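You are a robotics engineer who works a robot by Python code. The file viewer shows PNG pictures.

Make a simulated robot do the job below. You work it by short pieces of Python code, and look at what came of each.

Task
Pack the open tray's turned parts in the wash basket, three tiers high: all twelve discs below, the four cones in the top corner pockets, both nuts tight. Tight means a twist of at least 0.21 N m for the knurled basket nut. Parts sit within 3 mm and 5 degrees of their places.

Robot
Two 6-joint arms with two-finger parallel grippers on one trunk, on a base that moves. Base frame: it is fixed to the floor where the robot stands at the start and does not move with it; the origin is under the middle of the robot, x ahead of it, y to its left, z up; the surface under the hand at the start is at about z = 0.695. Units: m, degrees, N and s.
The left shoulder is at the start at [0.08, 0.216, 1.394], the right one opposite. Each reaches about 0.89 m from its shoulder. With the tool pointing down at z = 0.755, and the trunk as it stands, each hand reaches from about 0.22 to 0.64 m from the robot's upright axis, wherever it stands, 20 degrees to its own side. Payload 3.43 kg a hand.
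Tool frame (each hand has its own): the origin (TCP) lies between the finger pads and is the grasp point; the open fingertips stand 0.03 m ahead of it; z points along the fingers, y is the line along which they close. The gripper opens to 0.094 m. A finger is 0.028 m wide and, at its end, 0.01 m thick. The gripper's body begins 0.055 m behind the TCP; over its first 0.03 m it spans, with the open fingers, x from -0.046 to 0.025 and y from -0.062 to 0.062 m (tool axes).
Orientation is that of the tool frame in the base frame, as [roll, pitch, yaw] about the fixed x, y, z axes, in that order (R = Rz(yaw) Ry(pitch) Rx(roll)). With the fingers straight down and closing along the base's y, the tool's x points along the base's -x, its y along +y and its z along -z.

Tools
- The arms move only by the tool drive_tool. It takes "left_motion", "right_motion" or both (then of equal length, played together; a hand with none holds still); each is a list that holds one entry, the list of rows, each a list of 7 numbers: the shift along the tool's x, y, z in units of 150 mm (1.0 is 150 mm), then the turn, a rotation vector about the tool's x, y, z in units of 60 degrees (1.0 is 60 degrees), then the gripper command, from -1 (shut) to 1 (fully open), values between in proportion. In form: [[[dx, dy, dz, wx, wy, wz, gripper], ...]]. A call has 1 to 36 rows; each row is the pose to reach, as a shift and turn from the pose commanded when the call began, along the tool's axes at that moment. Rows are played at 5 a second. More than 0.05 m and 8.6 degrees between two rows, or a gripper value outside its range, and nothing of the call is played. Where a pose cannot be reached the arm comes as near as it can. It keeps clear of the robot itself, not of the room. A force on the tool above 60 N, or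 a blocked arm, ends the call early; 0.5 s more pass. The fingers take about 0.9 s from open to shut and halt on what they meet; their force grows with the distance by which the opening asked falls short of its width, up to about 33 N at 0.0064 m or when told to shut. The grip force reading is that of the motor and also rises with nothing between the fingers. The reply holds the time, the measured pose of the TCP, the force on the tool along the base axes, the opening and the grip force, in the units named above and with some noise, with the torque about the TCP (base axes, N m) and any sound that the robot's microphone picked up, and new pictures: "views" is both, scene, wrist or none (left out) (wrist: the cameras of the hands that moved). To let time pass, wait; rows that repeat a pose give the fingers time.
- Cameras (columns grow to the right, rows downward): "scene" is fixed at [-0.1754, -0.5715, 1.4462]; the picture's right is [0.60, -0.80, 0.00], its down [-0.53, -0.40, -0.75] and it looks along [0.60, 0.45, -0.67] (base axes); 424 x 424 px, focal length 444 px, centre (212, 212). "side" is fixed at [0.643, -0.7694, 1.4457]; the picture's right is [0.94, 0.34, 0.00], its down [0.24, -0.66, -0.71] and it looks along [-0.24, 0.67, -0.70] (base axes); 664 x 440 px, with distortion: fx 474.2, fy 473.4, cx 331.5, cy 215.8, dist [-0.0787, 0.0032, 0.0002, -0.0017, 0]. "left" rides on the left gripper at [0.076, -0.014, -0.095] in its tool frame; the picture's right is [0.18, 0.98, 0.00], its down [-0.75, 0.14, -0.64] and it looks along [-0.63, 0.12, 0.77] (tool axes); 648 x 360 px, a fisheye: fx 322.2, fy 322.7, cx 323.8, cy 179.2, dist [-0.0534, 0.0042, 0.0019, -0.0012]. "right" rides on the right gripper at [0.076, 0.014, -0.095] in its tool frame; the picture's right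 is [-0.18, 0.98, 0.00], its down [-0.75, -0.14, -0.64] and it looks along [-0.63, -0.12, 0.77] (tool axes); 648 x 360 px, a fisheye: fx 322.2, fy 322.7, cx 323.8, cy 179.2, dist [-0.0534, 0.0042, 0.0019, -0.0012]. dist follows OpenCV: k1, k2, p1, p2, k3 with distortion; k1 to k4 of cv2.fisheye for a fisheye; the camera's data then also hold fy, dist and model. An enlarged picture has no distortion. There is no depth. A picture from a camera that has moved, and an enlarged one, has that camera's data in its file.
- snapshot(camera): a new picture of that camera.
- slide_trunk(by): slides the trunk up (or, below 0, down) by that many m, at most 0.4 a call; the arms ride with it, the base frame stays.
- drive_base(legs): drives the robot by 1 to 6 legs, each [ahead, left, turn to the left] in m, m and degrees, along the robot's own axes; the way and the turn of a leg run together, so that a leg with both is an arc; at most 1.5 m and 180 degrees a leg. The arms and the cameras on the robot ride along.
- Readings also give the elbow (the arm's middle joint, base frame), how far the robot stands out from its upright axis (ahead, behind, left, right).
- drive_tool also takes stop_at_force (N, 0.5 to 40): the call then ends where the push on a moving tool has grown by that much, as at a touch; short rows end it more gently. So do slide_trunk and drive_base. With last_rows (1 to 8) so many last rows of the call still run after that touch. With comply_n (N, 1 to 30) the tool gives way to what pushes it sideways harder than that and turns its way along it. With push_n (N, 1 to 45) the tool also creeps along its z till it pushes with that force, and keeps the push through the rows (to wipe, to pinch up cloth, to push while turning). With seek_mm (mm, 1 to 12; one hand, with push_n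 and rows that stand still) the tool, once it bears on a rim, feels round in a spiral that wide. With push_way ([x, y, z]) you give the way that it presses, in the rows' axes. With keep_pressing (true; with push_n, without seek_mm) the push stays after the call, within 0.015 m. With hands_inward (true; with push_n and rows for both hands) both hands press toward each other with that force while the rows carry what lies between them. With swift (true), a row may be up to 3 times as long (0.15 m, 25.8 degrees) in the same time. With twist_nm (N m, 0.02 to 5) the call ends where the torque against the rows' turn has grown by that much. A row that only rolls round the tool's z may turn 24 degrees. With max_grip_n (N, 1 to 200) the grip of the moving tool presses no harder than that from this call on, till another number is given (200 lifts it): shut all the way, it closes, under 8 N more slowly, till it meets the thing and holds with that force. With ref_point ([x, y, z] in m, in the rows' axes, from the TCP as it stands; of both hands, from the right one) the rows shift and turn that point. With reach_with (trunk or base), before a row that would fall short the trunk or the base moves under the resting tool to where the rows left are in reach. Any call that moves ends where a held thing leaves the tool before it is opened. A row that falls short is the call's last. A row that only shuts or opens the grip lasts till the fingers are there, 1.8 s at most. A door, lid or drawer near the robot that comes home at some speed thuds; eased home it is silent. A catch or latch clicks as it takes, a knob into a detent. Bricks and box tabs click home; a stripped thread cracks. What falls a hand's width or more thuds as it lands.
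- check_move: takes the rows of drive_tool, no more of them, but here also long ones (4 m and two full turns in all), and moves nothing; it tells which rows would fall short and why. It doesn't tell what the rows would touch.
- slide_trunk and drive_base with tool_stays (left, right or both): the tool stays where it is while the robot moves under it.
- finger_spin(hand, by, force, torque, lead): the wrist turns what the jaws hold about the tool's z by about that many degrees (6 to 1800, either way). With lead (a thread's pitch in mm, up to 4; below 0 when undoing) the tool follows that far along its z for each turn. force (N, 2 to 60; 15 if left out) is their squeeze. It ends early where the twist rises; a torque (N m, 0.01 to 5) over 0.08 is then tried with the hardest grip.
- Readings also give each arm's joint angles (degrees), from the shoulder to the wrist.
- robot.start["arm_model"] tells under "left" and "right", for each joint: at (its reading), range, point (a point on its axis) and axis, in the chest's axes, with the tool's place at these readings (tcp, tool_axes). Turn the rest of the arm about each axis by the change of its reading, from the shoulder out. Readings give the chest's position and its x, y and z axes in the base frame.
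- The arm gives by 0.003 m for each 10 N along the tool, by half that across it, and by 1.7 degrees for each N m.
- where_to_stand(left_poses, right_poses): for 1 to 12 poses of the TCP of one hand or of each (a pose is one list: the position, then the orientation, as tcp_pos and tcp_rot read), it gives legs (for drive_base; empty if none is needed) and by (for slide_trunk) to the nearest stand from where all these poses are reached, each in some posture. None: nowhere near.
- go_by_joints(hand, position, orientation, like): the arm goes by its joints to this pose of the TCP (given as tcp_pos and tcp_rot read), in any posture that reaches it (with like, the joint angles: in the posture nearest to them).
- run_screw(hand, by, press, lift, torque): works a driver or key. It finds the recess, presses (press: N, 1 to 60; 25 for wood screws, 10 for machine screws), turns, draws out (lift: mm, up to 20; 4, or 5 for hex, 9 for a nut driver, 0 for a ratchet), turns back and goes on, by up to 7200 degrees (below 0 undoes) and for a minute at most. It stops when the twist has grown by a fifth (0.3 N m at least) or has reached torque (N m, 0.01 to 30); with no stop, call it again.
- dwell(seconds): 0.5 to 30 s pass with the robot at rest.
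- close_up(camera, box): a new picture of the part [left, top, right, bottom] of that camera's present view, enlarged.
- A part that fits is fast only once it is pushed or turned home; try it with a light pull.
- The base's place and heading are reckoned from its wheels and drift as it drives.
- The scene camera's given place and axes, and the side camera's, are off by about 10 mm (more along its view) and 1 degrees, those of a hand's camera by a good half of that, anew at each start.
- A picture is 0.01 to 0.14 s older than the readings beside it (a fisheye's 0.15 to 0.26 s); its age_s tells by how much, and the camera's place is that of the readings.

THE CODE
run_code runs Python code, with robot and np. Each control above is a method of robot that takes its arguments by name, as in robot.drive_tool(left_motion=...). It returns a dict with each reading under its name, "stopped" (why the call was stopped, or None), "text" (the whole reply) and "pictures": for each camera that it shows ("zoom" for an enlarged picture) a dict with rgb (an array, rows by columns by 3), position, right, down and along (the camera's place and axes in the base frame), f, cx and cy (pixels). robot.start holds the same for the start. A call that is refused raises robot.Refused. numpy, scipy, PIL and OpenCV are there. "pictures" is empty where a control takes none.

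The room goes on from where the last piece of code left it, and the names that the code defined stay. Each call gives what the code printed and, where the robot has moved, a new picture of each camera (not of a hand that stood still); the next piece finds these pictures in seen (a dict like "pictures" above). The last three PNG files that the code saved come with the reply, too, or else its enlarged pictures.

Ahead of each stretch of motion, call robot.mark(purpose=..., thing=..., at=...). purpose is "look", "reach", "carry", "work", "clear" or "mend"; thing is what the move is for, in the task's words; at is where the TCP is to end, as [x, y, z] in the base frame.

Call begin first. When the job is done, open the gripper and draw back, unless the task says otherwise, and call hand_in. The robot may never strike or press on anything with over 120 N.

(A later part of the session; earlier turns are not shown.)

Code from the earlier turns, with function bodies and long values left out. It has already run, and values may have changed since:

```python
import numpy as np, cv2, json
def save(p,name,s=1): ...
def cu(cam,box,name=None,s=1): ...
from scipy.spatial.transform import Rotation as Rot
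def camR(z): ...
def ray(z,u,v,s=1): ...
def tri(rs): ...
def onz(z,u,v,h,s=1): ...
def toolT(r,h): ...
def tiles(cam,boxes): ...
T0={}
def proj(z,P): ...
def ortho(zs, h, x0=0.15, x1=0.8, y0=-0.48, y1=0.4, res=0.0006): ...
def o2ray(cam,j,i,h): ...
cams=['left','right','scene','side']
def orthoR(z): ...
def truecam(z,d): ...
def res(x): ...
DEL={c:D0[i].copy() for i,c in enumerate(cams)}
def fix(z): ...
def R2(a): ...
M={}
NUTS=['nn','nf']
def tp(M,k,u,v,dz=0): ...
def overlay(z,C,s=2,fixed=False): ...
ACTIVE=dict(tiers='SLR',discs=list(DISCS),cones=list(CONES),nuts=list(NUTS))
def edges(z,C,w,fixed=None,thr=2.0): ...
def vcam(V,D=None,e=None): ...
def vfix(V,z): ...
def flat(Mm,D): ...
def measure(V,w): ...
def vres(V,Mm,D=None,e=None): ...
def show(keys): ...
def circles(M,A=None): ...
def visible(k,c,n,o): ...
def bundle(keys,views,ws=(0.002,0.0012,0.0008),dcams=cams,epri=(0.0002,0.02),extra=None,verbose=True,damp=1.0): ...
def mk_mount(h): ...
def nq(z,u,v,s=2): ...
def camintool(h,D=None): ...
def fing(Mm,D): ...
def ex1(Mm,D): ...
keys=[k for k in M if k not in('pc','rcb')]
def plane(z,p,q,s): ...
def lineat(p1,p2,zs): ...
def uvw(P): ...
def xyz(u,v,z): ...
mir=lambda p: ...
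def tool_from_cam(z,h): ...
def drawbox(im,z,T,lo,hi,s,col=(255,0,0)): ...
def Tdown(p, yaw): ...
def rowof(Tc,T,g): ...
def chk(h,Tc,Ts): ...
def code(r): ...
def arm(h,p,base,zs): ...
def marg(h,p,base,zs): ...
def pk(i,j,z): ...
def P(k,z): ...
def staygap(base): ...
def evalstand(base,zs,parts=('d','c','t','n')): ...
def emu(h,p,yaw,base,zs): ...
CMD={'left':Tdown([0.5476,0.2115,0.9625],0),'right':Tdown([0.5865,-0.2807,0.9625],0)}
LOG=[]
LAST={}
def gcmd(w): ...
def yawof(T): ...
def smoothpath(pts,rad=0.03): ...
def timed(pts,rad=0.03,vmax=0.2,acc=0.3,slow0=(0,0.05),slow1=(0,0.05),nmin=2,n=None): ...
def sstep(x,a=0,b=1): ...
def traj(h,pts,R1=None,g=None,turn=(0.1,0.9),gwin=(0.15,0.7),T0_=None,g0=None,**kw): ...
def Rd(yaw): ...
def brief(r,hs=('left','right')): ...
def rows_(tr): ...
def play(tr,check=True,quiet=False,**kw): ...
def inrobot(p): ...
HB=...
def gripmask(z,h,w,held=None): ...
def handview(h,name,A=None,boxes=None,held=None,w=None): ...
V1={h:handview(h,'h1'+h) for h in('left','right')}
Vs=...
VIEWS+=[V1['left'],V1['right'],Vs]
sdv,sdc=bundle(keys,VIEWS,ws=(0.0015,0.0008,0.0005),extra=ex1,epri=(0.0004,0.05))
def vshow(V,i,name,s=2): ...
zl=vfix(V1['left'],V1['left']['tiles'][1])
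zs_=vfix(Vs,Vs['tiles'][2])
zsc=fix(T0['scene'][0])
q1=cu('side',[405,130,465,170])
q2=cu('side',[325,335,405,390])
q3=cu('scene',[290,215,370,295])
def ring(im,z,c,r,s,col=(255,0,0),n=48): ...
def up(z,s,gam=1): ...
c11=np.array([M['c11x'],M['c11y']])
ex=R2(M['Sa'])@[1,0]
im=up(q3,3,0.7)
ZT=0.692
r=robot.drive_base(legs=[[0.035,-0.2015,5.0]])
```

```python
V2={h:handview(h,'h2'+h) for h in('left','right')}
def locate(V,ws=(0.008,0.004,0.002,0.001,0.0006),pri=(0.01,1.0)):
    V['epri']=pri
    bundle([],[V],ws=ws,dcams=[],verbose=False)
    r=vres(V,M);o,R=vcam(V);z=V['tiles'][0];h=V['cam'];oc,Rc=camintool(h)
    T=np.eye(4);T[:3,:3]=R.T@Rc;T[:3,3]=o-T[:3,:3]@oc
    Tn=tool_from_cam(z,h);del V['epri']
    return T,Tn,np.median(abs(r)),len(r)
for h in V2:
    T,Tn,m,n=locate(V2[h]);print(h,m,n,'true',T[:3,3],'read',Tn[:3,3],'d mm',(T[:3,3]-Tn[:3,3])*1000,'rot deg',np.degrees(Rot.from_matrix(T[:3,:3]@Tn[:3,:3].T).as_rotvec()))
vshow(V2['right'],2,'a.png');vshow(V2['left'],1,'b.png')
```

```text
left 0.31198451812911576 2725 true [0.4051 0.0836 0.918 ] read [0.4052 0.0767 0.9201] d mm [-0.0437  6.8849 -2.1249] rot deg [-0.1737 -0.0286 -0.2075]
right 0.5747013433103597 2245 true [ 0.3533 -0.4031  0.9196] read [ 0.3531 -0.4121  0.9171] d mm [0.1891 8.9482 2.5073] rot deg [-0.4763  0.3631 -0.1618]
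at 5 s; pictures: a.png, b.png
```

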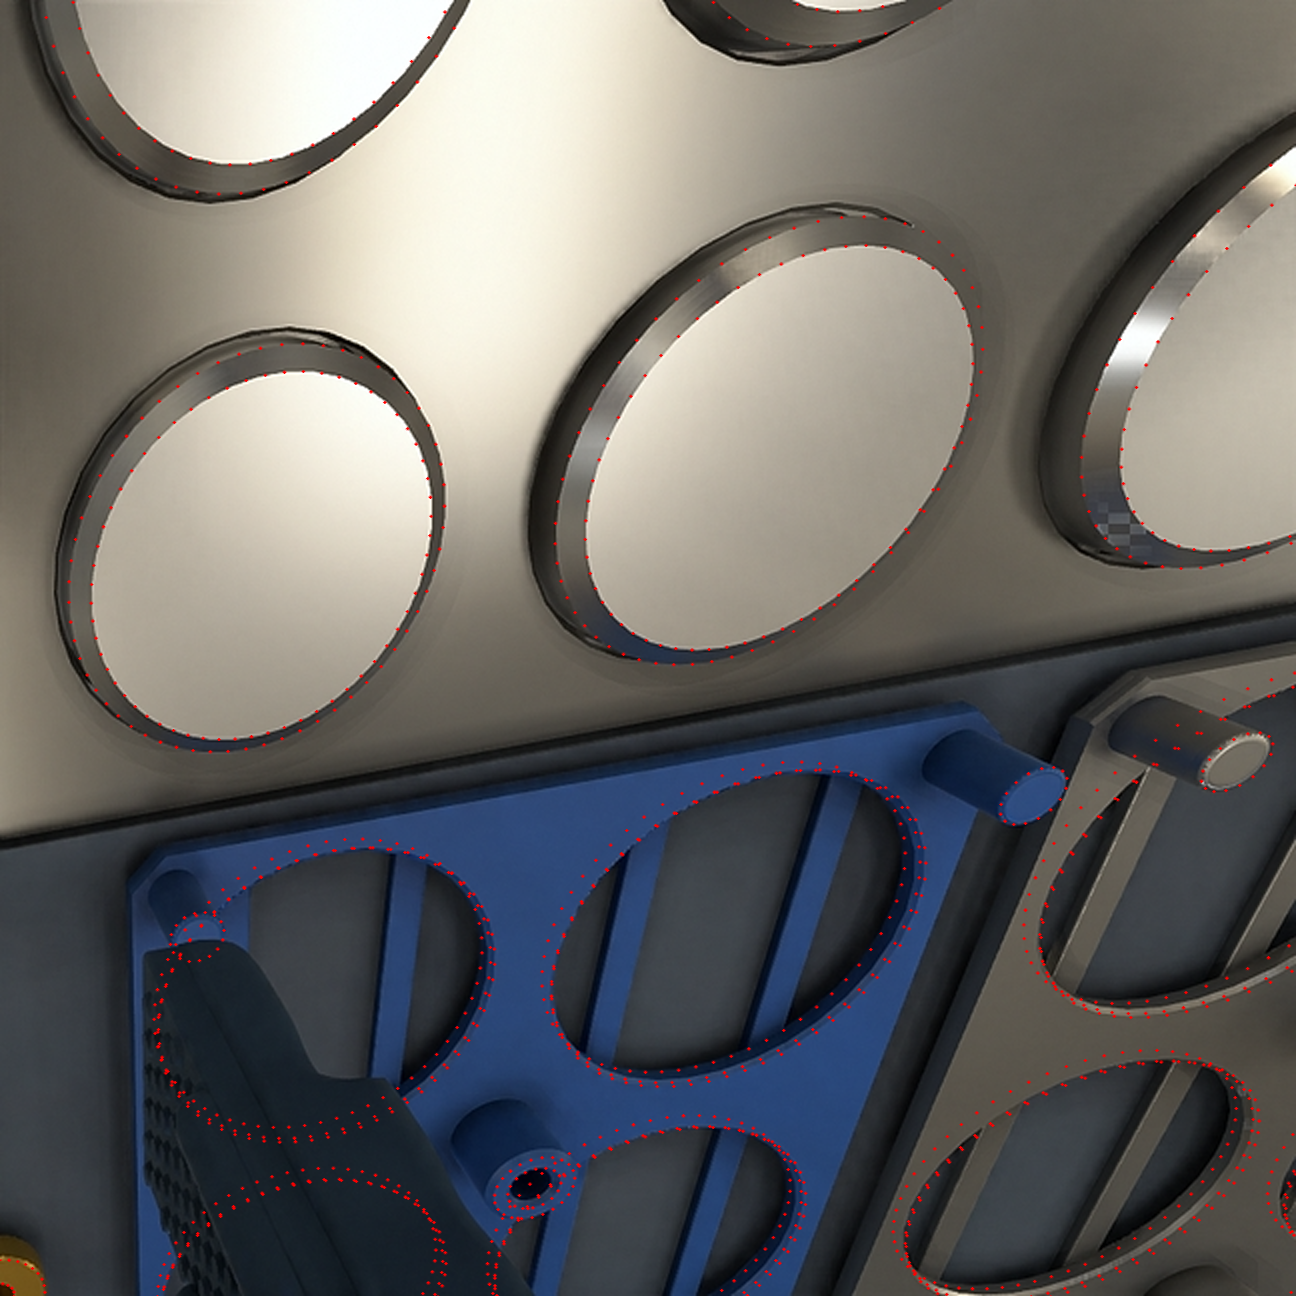

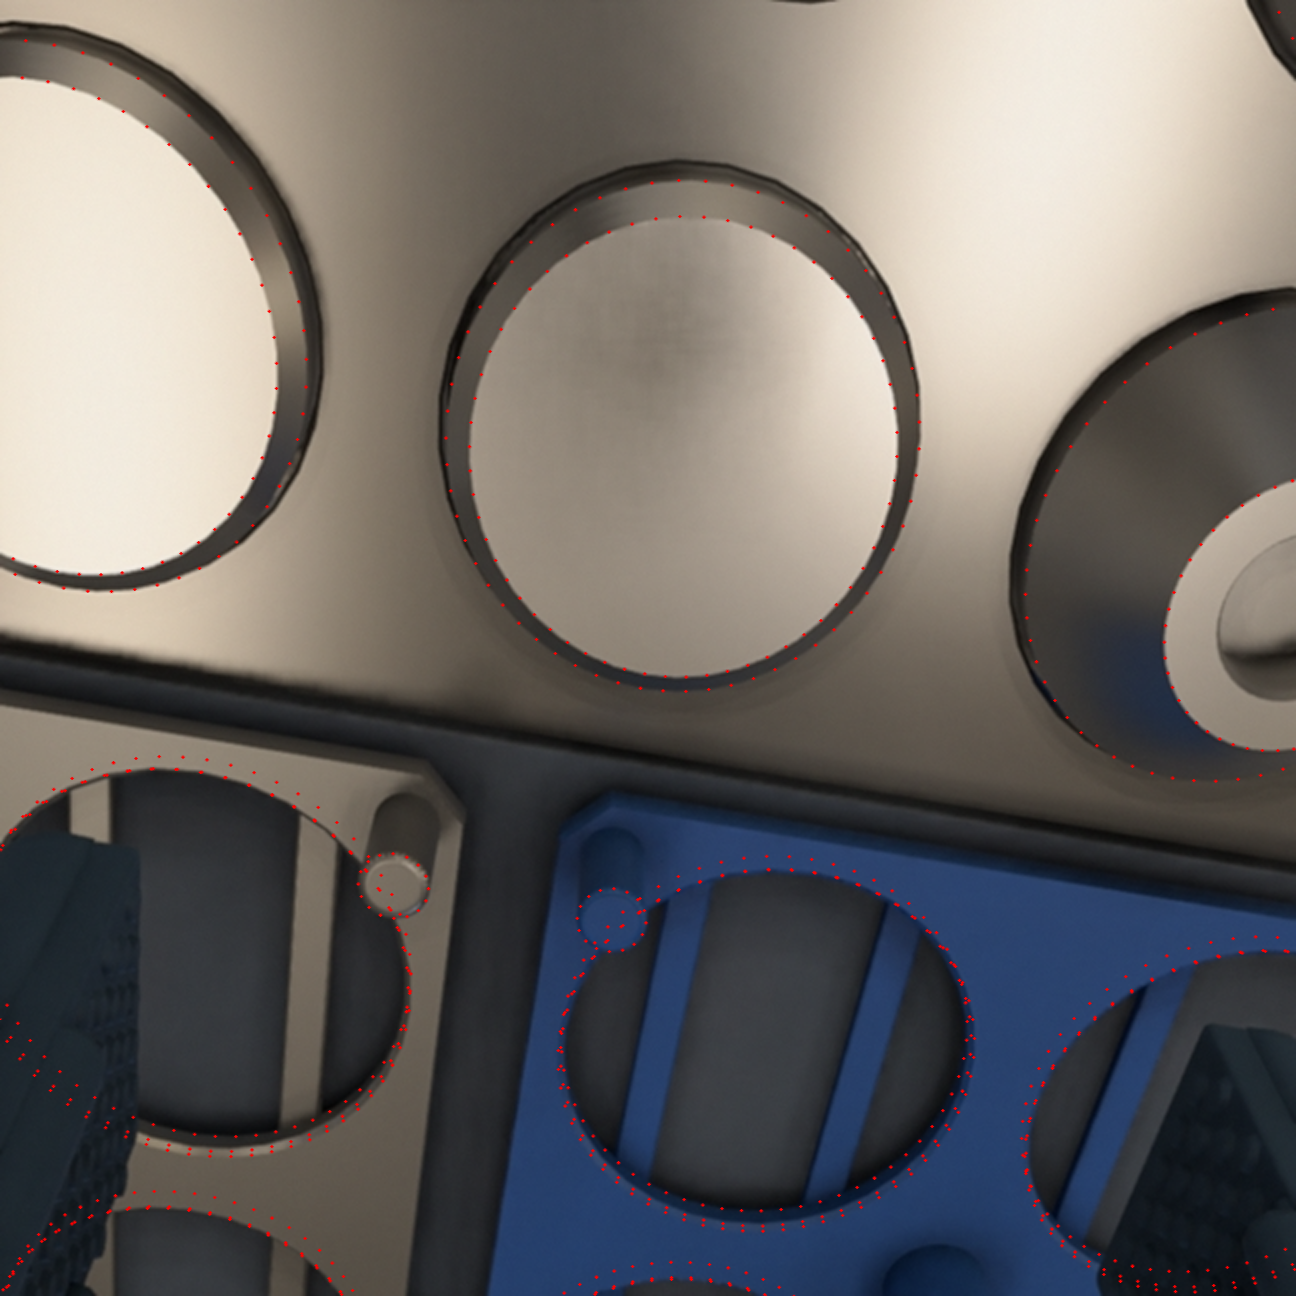

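```python
for h in V2:
    for z in V2[h]['tiles']: print(h,z['position'],z['along'])
V2={h:handview(h,'h2'+h) for h in('left','right')}
for h in V2:
    for z in V2[h]['tiles']: print(h,z['position'],z['along'])
for h in V2:
    T,Tn,m,n=locate(V2[h]);print(h,m,n,'true',T[:3,3],'read',Tn[:3,3],'d mm',(T[:3,3]-Tn[:3,3])*1000,'rot deg',np.degrees(Rot.from_matrix(T[:3,:3]@Tn[:3,:3].T).as_rotvec()))
r=robot.snapshot(camera='side');print(r['text'])
```

```text
left [0.3281 0.0711 1.0151] [ 0.6386  0.049  -0.768 ]
left [0.3281 0.0711 1.0151] [ 0.6386  0.049  -0.768 ]
left [0.3281 0.0711 1.0151] [ 0.6386  0.049  -0.768 ]
left [0.3281 0.0711 1.0151] [ 0.6386  0.049  -0.768 ]
left [0.3281 0.0711 1.0151] [ 0.6386  0.049  -0.768 ]
right [ 0.279  -0.39    1.0121] [ 0.6133 -0.1852 -0.7678]
right [ 0.279  -0.39    1.0121] [ 0.6133 -0.1852 -0.7678]
right [ 0.279  -0.39    1.0121] [ 0.6133 -0.1852 -0.7678]
right [ 0.279  -0.39    1.0121] [ 0.6133 -0.1852 -0.7678]
right [ 0.279  -0.39    1.0121] [ 0.6133 -0.1852 -0.7678]
left [0.3281 0.0711 1.0151] [ 0.6386  0.049  -0.768 ]
left [0.3281 0.0711 1.0151] [ 0.6386  0.049  -0.768 ]
left [0.3281 0.0711 1.0151] [ 0.6386  0.049  -0.768 ]
left [0.3281 0.0711 1.0151] [ 0.6386  0.049  -0.768 ]
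left [0.3281 0.0711 1.0151] [ 0.6386  0.049  -0.768 ]
right [ 0.279  -0.39    1.0121] [ 0.6133 -0.1852 -0.7678]
right [ 0.279  -0.39    1.0121] [ 0.6133 -0.1852 -0.7678]
right [ 0.279  -0.39    1.0121] [ 0.6133 -0.1852 -0.7678]
right [ 0.279  -0.39    1.0121] [ 0.6133 -0.1852 -0.7678]
right [ 0.279  -0.39    1.0121] [ 0.6133 -0.1852 -0.7678]
left 0.40471370917814226 2695 true [0.4051 0.0839 0.918 ] read [0.4052 0.0767 0.9201] d mm [-0.0658  7.1555 -2.0776] rot deg [-0.2414 -0.031  -0.2225]
right 0.5780300286964674 2259 true [ 0.3532 -0.4032  0.9196] read [ 0.3531 -0.4121  0.9171] d mm [0.1479 8.9152 2.4763] rot deg [-0.467   0.3524 -0.1631]
taken
at 5 s; pictures: 404_zoom.png, 405_zoom.png, 406_zoom.png
```

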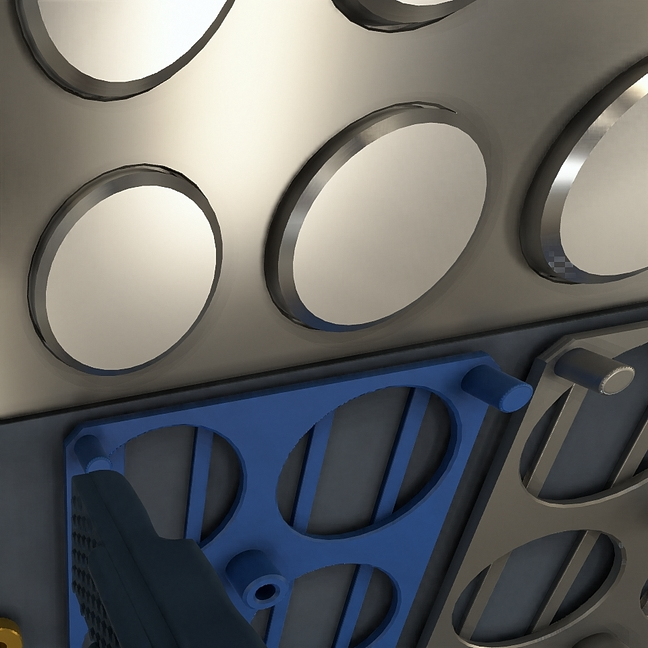

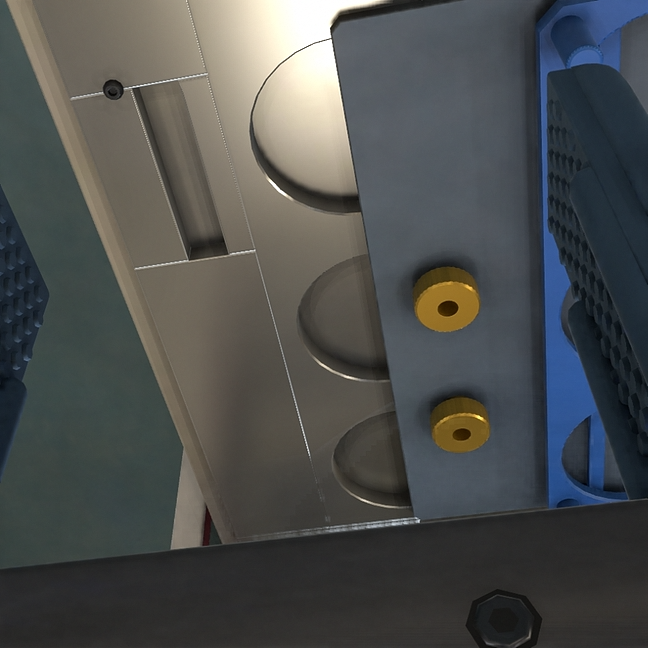

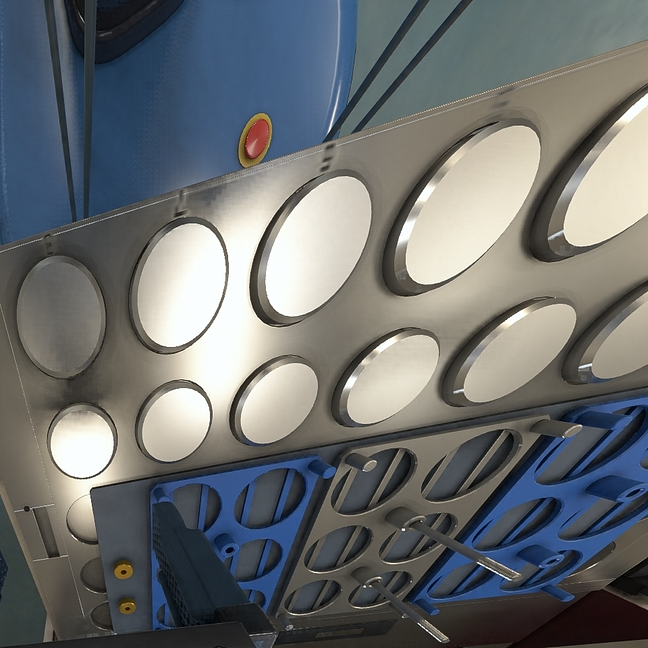

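```python
robot.mark(purpose='reach',thing='discs',at=list(P('d13',0.765)))
r=robot.slide_trunk(by=-0.153);LAST['r']=r;LOG.append(r);print(r['text'])
V3={h:handview(h,'h3'+h) for h in('left','right')}
for h in V3:
    V=V3[h];V['e'][:3]=orthoR(V['tiles'][0])@[0,0.008,0]
    T,Tn,m,n=locate(V,ws=(0.004,0.002,0.001,0.0006));print(h,m,n,'true',T[:3,3],'read',Tn[:3,3],'d mm',(T[:3,3]-Tn[:3,3])*1000,'rot deg',np.degrees(Rot.from_matrix(T[:3,:3]@Tn[:3,:3].T).as_rotvec()))
vshow(V3['right'],2,'a.png');vshow(V3['left'],1,'b.png')
```

```text
time: 7.7
left_tcp_pos: [0.405, 0.0777, 0.7658]
left_tcp_rot: [-179.7, -0.1, 173.9]
left_force: [0.0, 0.0, -0.6]
left_ft_torque: [0.03, 0.01, -0.01]
left_width: 0.086
left_grip_force: 0.0
left_joint angles: [7.7, -5.8, 0.0, 119.2, 0.2, -113.6, -18.3]
left_elbow: [0.1066, 0.0134, 0.8771]
right_tcp_pos: [0.3518, -0.4096, 0.7654]
right_tcp_rot: [-179.8, 0.0, 173.9]
right_force: [-0.3, 0.6, -1.3]
right_ft_torque: [0.01, 0.01, -0.03]
right_width: 0.0861
right_grip_force: 0.1
right_joint angles: [2.6, -21.4, 0.0, 132.5, -0.2, -111.1, 8.0]
right_elbow: [0.0417, -0.4186, 0.889]
trunk travel left (down, up): [-0.572, 0.268]
robot x, y, heading: [0.0432, -0.2082, 4.7]
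stands out: [0.431, 0.367, 0.33, 0.347]
chest position: [0.0434, -0.2076, 1.2419]
chest axes: [[0.9969, 0.0789, 0.0001], [-0.0789, 0.9969, 0.0], [-0.0001, 0.0, 1.0]]
left 0.9729478963212707 591 true [0.407  0.0864 0.7675] read [0.405  0.0791 0.7664] d mm [2.0122 7.2753 1.1202] rot deg [-0.243   1.1947 -0.008 ]
right 0.2495650130276513 817 true [ 0.3526 -0.4056  0.7662] read [ 0.3513 -0.4106  0.7664] d mm [ 1.2883  5.0687 -0.1824] rot deg [-0.0416  0.0526 -0.1022]
at 8 s; pictures: scene, right, left, side, a.png, b.png
```

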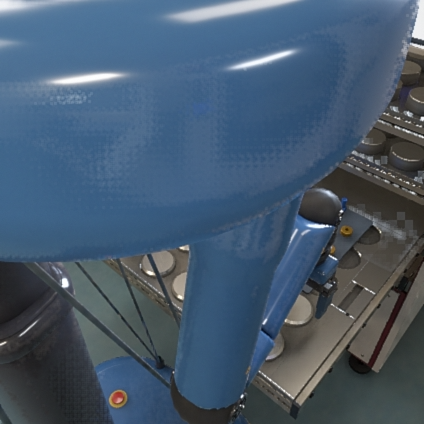

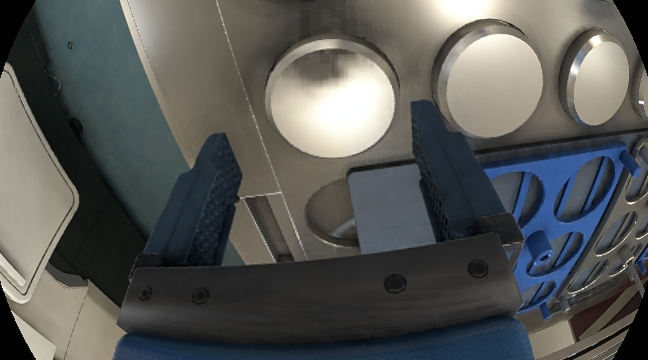

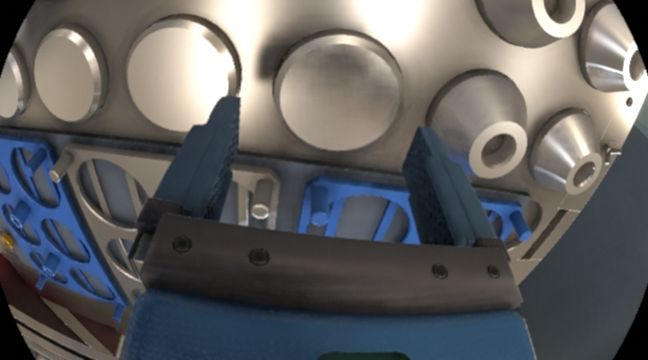

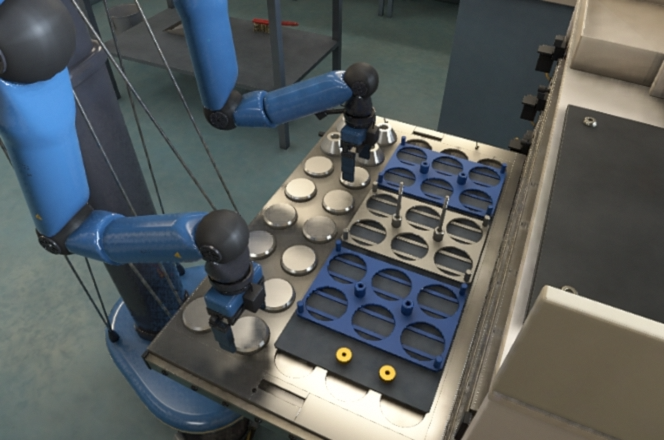

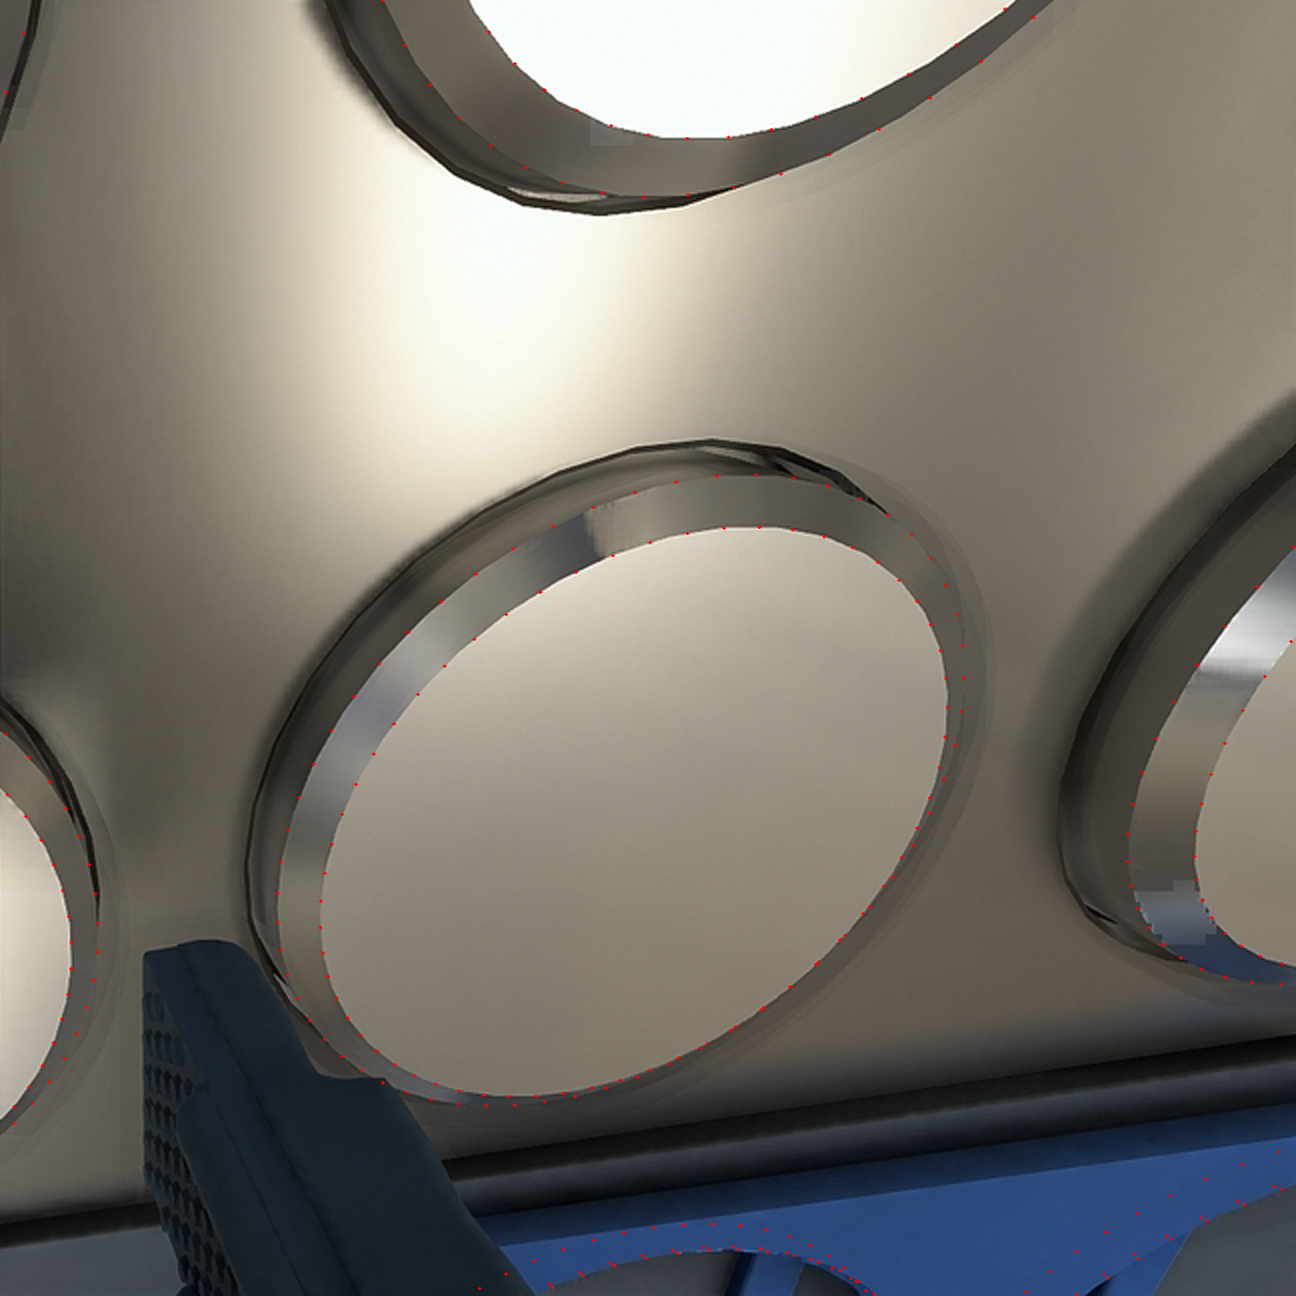

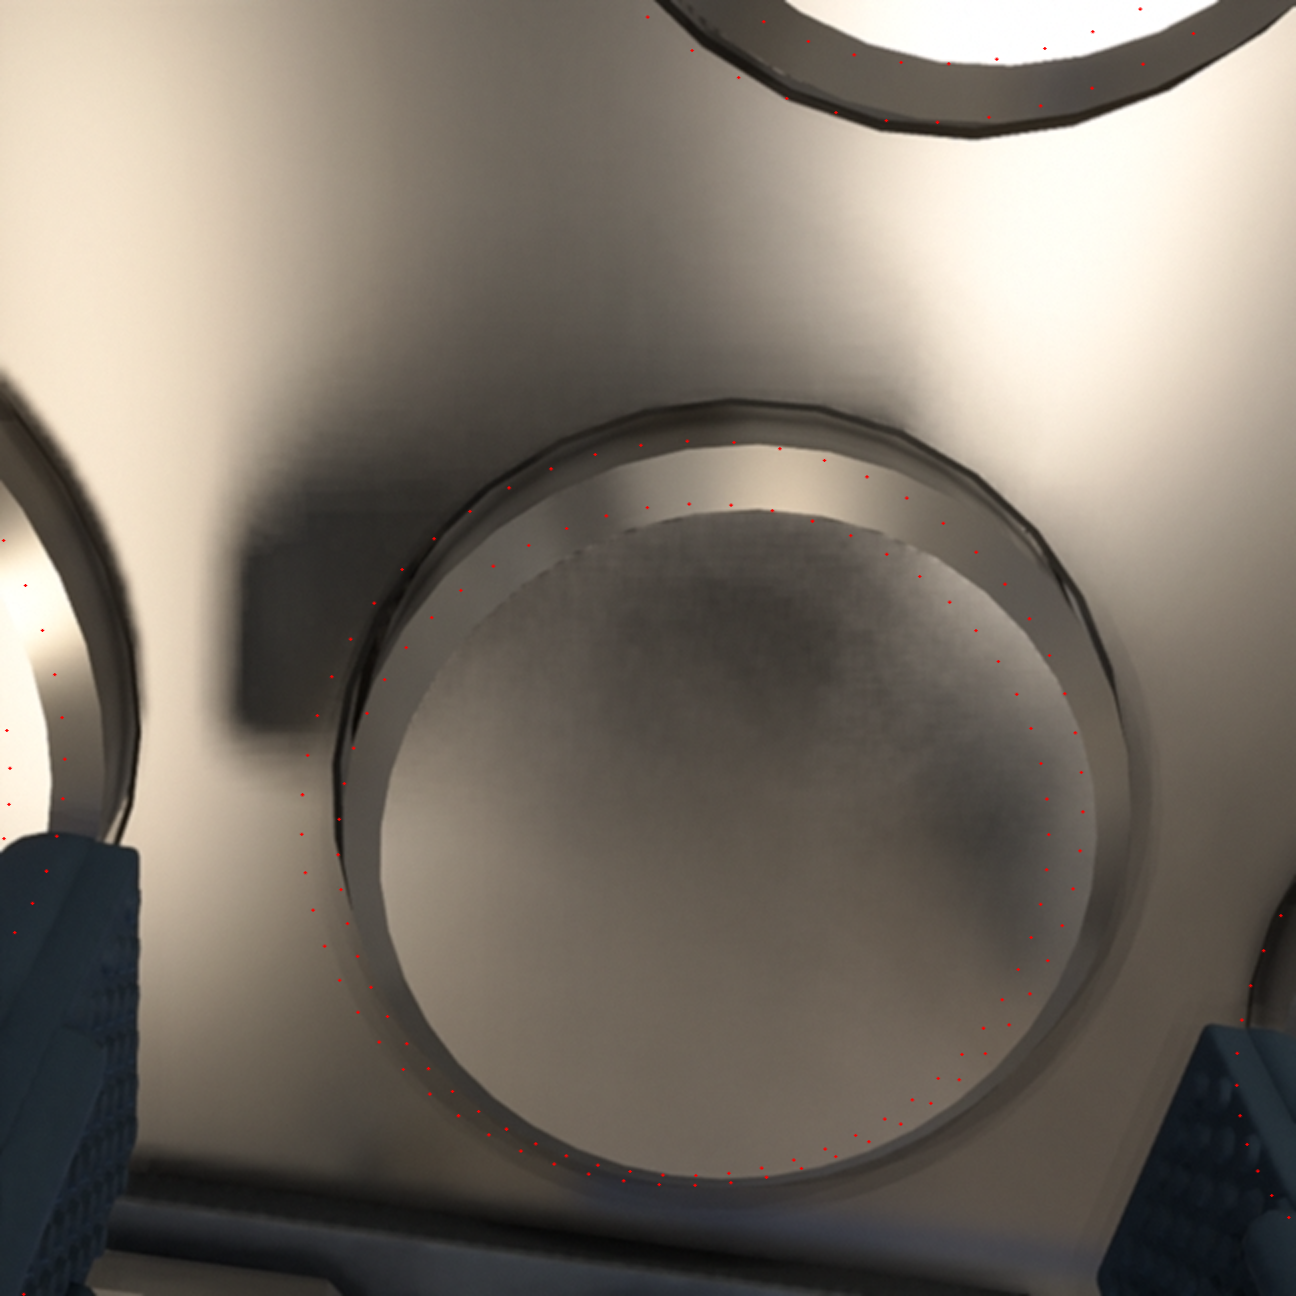

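```python
def grads(z):
    if 'gx' not in z:
        g=cv2.GaussianBlur(z['rgb'].astype(np.float32),(0,0),1.2);z['gx']=cv2.Sobel(g,cv2.CV_32F,1,0)/8;z['gy']=cv2.Sobel(g,cv2.CV_32F,0,1)/8
    return z['gx'],z['gy']
def modelpts(C,o):
    Ps=[];Ts=[]
    for k,c in C.items():
        N=int(np.clip(c[3]*1200,8,48));t=np.linspace(0,2*np.pi,N,endpoint=False);n=np.c_[np.cos(t),np.sin(t),0*t];m=visible(k,c,n,o)
        Ps.append((np.array(c[:3])+c[3]*n)[m]);Ts.append(np.c_[-n[:,1],n[:,0],0*t][m])
    return np.concatenate(Ps),np.concatenate(Ts)
def coarse(V,C,rng=0.005,step=0.0004,zr=(0,)):
    # shift of the model (world) that fits the edges best
    g=np.arange(-rng,rng+1e-9,step);S=np.array([[a,b,c] for a in g for b in g for c in zr]);tot=np.zeros(len(S));cnt=np.zeros(len(S))
    for z in V['tiles']:
        zf=vfix(V,z);Ps,Ts=modelpts(C,zf['position']);H,W=z['rgb'].shape[:2];uv,d=proj(zf,Ps)
        m=(d>0.03)&(uv[:,0]>0)&(uv[:,0]<W)&(uv[:,1]>0)&(uv[:,1]<H)
        if not m.any(): continue
        Ps,Ts,uv=Ps[m],Ts[m],uv[m];t=proj(zf,Ps+1e-4*Ts)[0]-uv;t/=np.linalg.norm(t,axis=1)[:,None]
        U=proj(zf,(Ps[None]+S[:,None]).reshape(-1,3))[0].reshape(len(S),-1,2).astype(np.float32);gx,gy=grads(z)
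        a=cv2.remap(gx,U[...,0],U[...,1],cv2.INTER_LINEAR);b=cv2.remap(gy,U[...,0],U[...,1],cv2.INTER_LINEAR)
        e=np.sqrt(np.linalg.norm(a*t[None,:,1,None]-b*t[None,:,0,None],axis=2))
        if 'mask' in z: e*=cv2.remap(z['mask'].astype(np.uint8),U[...,0],U[...,1],cv2.INTER_NEAREST)
        tot+=e.sum(1)
    return S[tot.argmax()],tot.max()/np.median(tot)
def locate(V,rng=0.005,ws=(0.001,0.0006,0.0005),pri=(0.005,0.3),init=None):
    V['e']=np.zeros(6)
    if init is not None: V['e'][:3]=orthoR(V['tiles'][0])@init
    s,q=coarse(V,circles(M,V['A']),rng,zr=(-0.001,0,0.001));V['e'][:3]-=orthoR(V['tiles'][0])@s
    V['epri']=pri
    bundle([],[V],ws=ws,dcams=[],verbose=False)
    r=vres(V,M);o,R=vcam(V);z=V['tiles'][0];h=V['cam'];oc,Rc=camintool(h)
    T=np.eye(4);T[:3,:3]=R.T@Rc;T[:3,3]=o-T[:3,:3]@oc
    Tn=tool_from_cam(z,h);del V['epri']
    print(V['name'],'peak %.2f'%q,'res %.2f'%np.median(abs(r)),len(r),'true',T[:3,3],'d mm',np.round((T[:3,3]-Tn[:3,3])*1000,2),'rot deg',np.round(np.degrees(Rot.from_matrix(T[:3,:3]@Tn[:3,:3].T).as_rotvec()),2))
    return T,Tn
for V in (V3['left'],V3['right'],V2['left'],V2['right']): locate(V,init=[0,0.005,0])
vshow(V3['left'],3,'a.png');vshow(V3['left'],1,'b.png')
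```

```text
h3left peak 1.90 res 0.22 968 true [0.4062 0.082  0.766 ] d mm [ 1.22  2.86 -0.44] rot deg [-0.04  0.03 -0.15]
h3right peak 1.87 res 0.26 818 true [ 0.3526 -0.4056  0.7662] d mm [ 1.29  5.07 -0.19] rot deg [-0.04  0.05 -0.1 ]
h2left peak 1.49 res 0.27 2820 true [0.4053 0.0833 0.918 ] d mm [ 0.07  6.6  -2.13] rot deg [-0.11 -0.   -0.19]
h2right peak 1.53 res 0.29 2432 true [ 0.352  -0.4043  0.918 ] d mm [-1.08  7.77  0.86] rot deg [-0.14 -0.02 -0.14]
at 8 s; pictures: a.png, b.png
```

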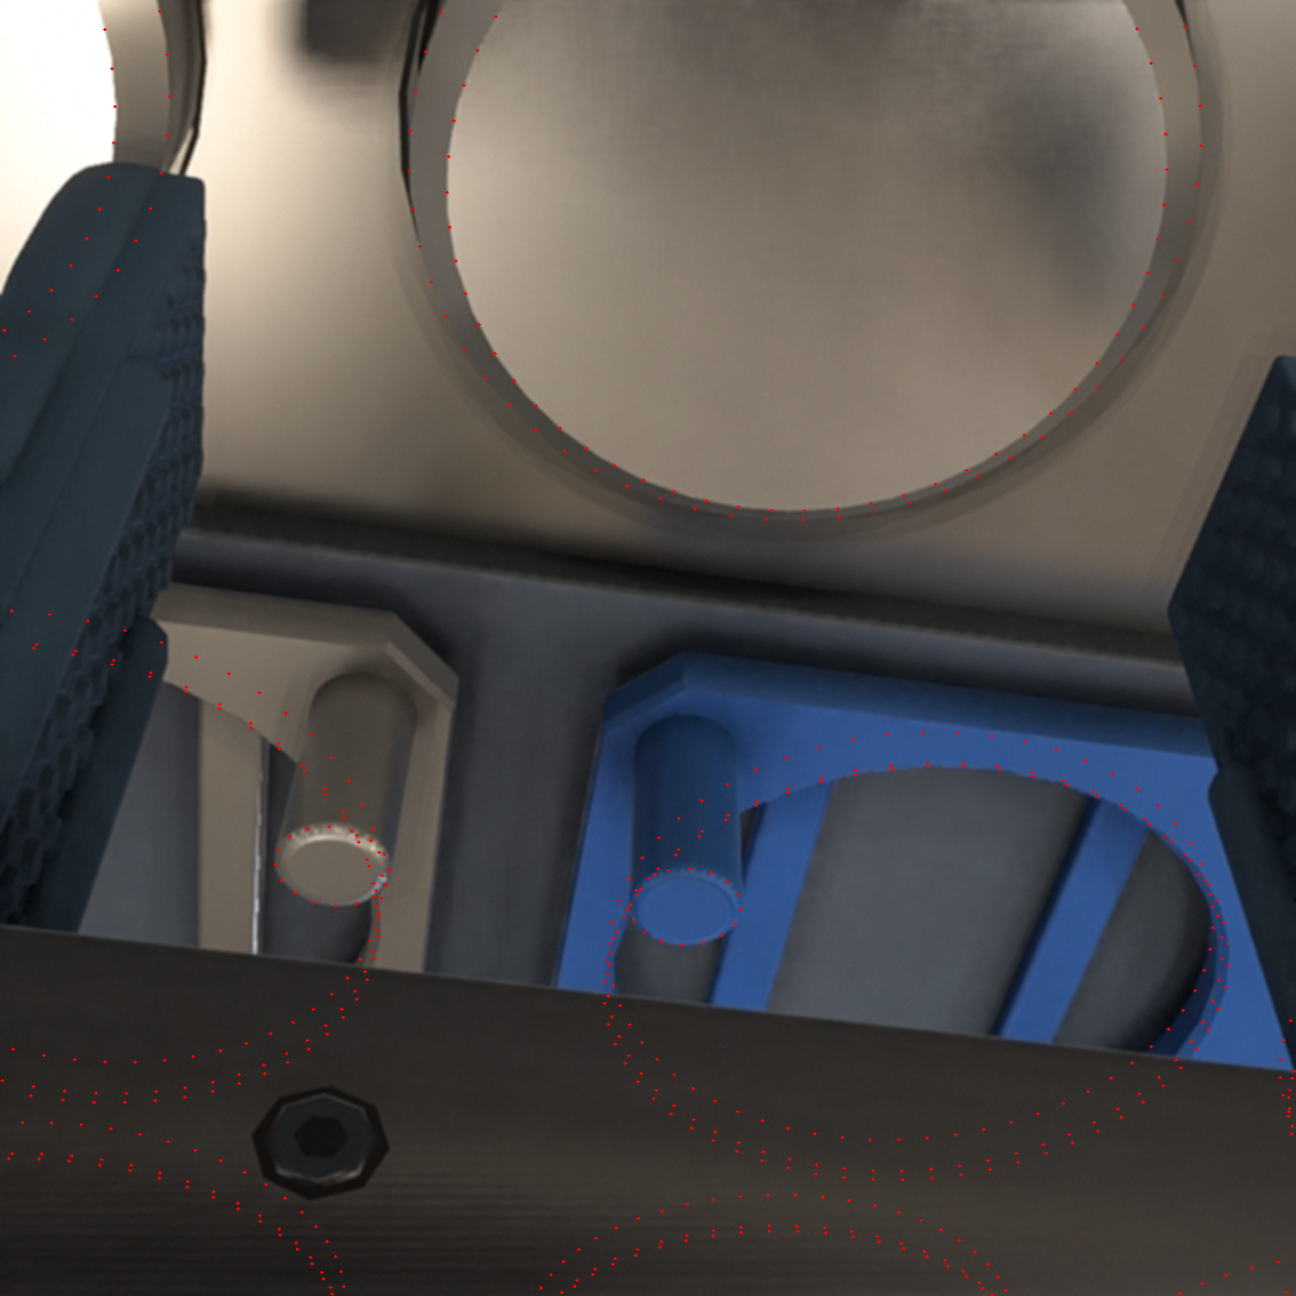

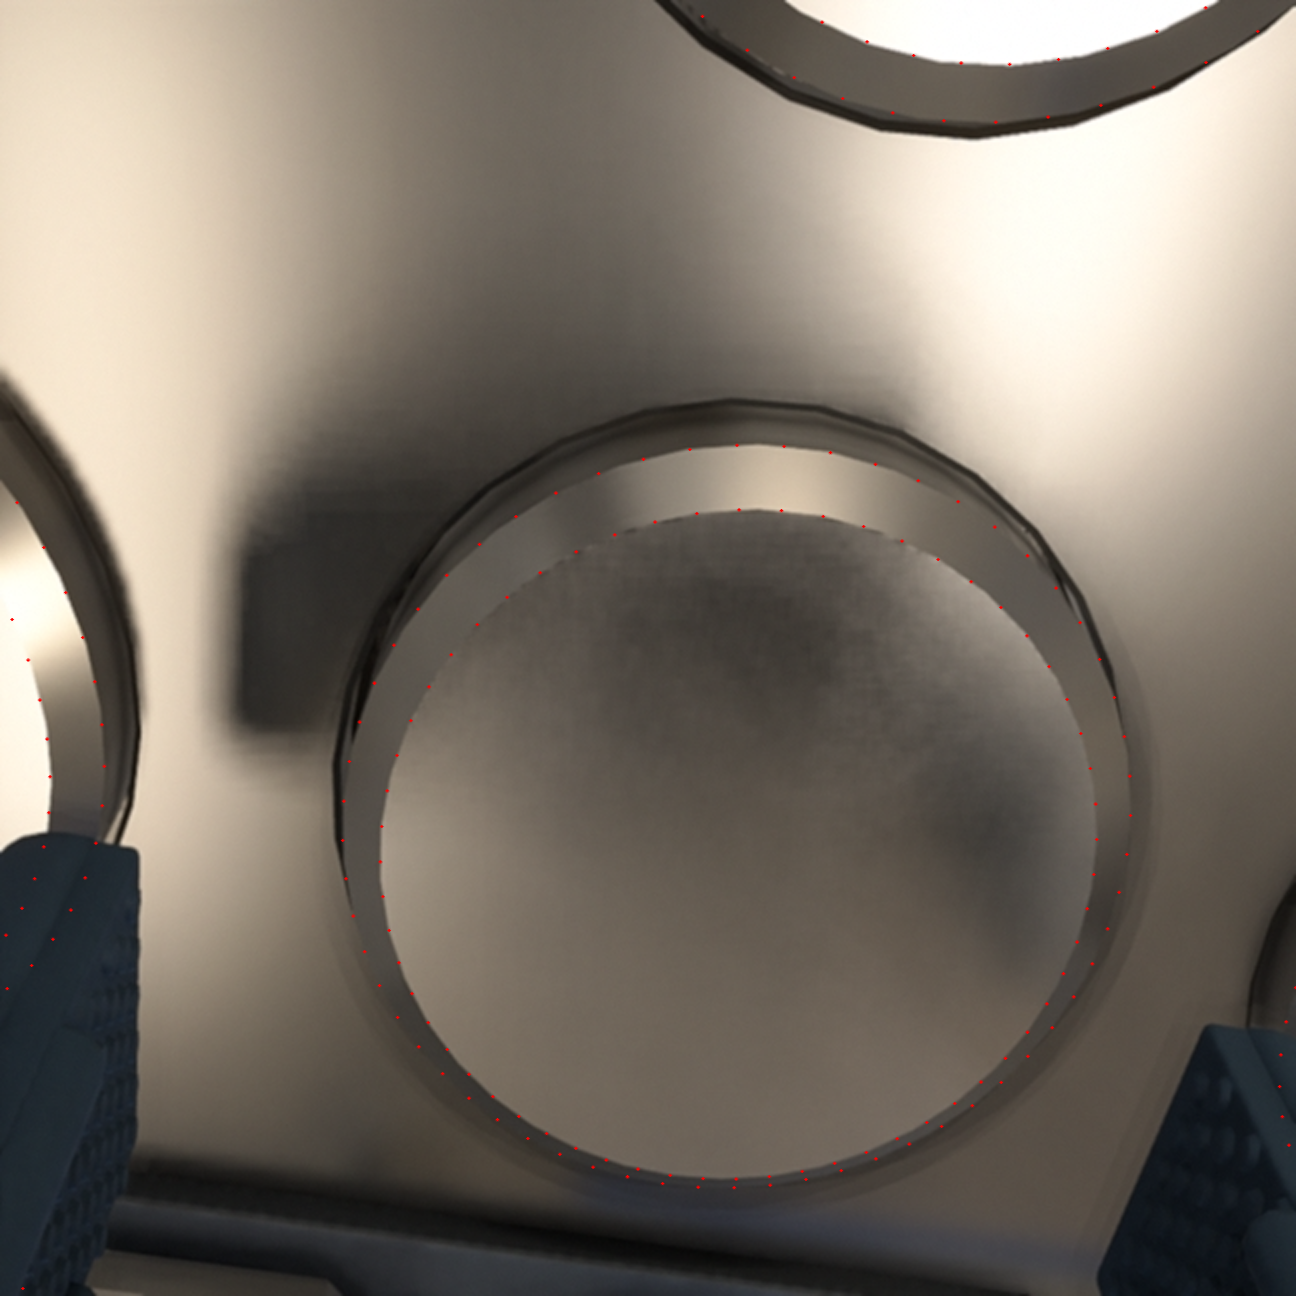

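```python
TRUE={}
for h in ('left','right'):
    T,_=locate(V3[h],init=[0,0.004,0]);TRUE[h]=T;CMD[h]=Tdown(T[:3,3],yawof(T));print(h,np.degrees(yawof(T)),T[:3,2])
ODO=np.array([0.0012,0.004,-0.0003])   # model frame minus reported frame
YAW=M['Sa'];ZG=ZT+0.002+0.030
def hold(tr,g,n=1): return tr+[(tr[-1][0],g)]*n
def mark(p,thing,at): robot.mark(purpose=p,thing=thing,at=[round(float(x),4) for x in np.array(at)-ODO])
p=P('d13',ZG);mark('reach','disc',p)
tr=traj('left',[[p[0],p[1],0.747],p],Rd(YAW),rad=0.015,vmax=0.06,slow1=(0.012,0.03))
tr=hold(tr,tr[-1][1],1);tr=hold(tr,-1,2)
r=play({'left':tr})
ACTIVE['discs'].remove('d13')
V=handview('left','g13');T,Tn=locate(V,init=ODO);print('true-cmd',(T[:3,3]-CMD['left'][:3,3])*1000)
vshow(V,1,'a.png');vshow(V,3,'b.png')
```

```text
h3left peak 1.90 res 0.21 971 true [0.4062 0.082  0.766 ] d mm [ 1.22  2.86 -0.44] rot deg [-0.04  0.03 -0.15]
left -6.298225518093123 [ 0.001  -0.0032 -1.    ]
h3right peak 1.91 res 0.25 819 true [ 0.3526 -0.4056  0.7663] d mm [ 1.29  5.07 -0.18] rot deg [-0.04  0.05 -0.1 ]
right -6.186916951577202 [ 0.0014 -0.0035 -1.    ]
t=10.2 stopped=None
 left: pos [0.4017, 0.0863, 0.7249] rot [180.0, 0.0, 174.5] F [-3.0, -1.5, 9.2] Tq [0.31, -0.08, 0.01] w 0.0746 gf 32.7 j [9.3, -7.7, 0.0, 113.5, 0.0, -105.9, -19.2] | meas-cmd [-0.7 -2.9  0.9]
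 left_mean force: [-2.09, 1.99, 8.66]
 right_mean force: [0.11, 0.02, 0.02]
 left joints allow a turn about the tool's z of: [150.0, -190.0]
g13 peak 2.19 res 0.21 488 true [0.4013 0.0904 0.7249] d mm [0.3  4.18 0.46] rot deg [-0.01 -0.03 -0.15]
true-cmd [-1.1179  1.2408  0.9362]
at 10 s; pictures: scene, left, side, a.png, b.png
```

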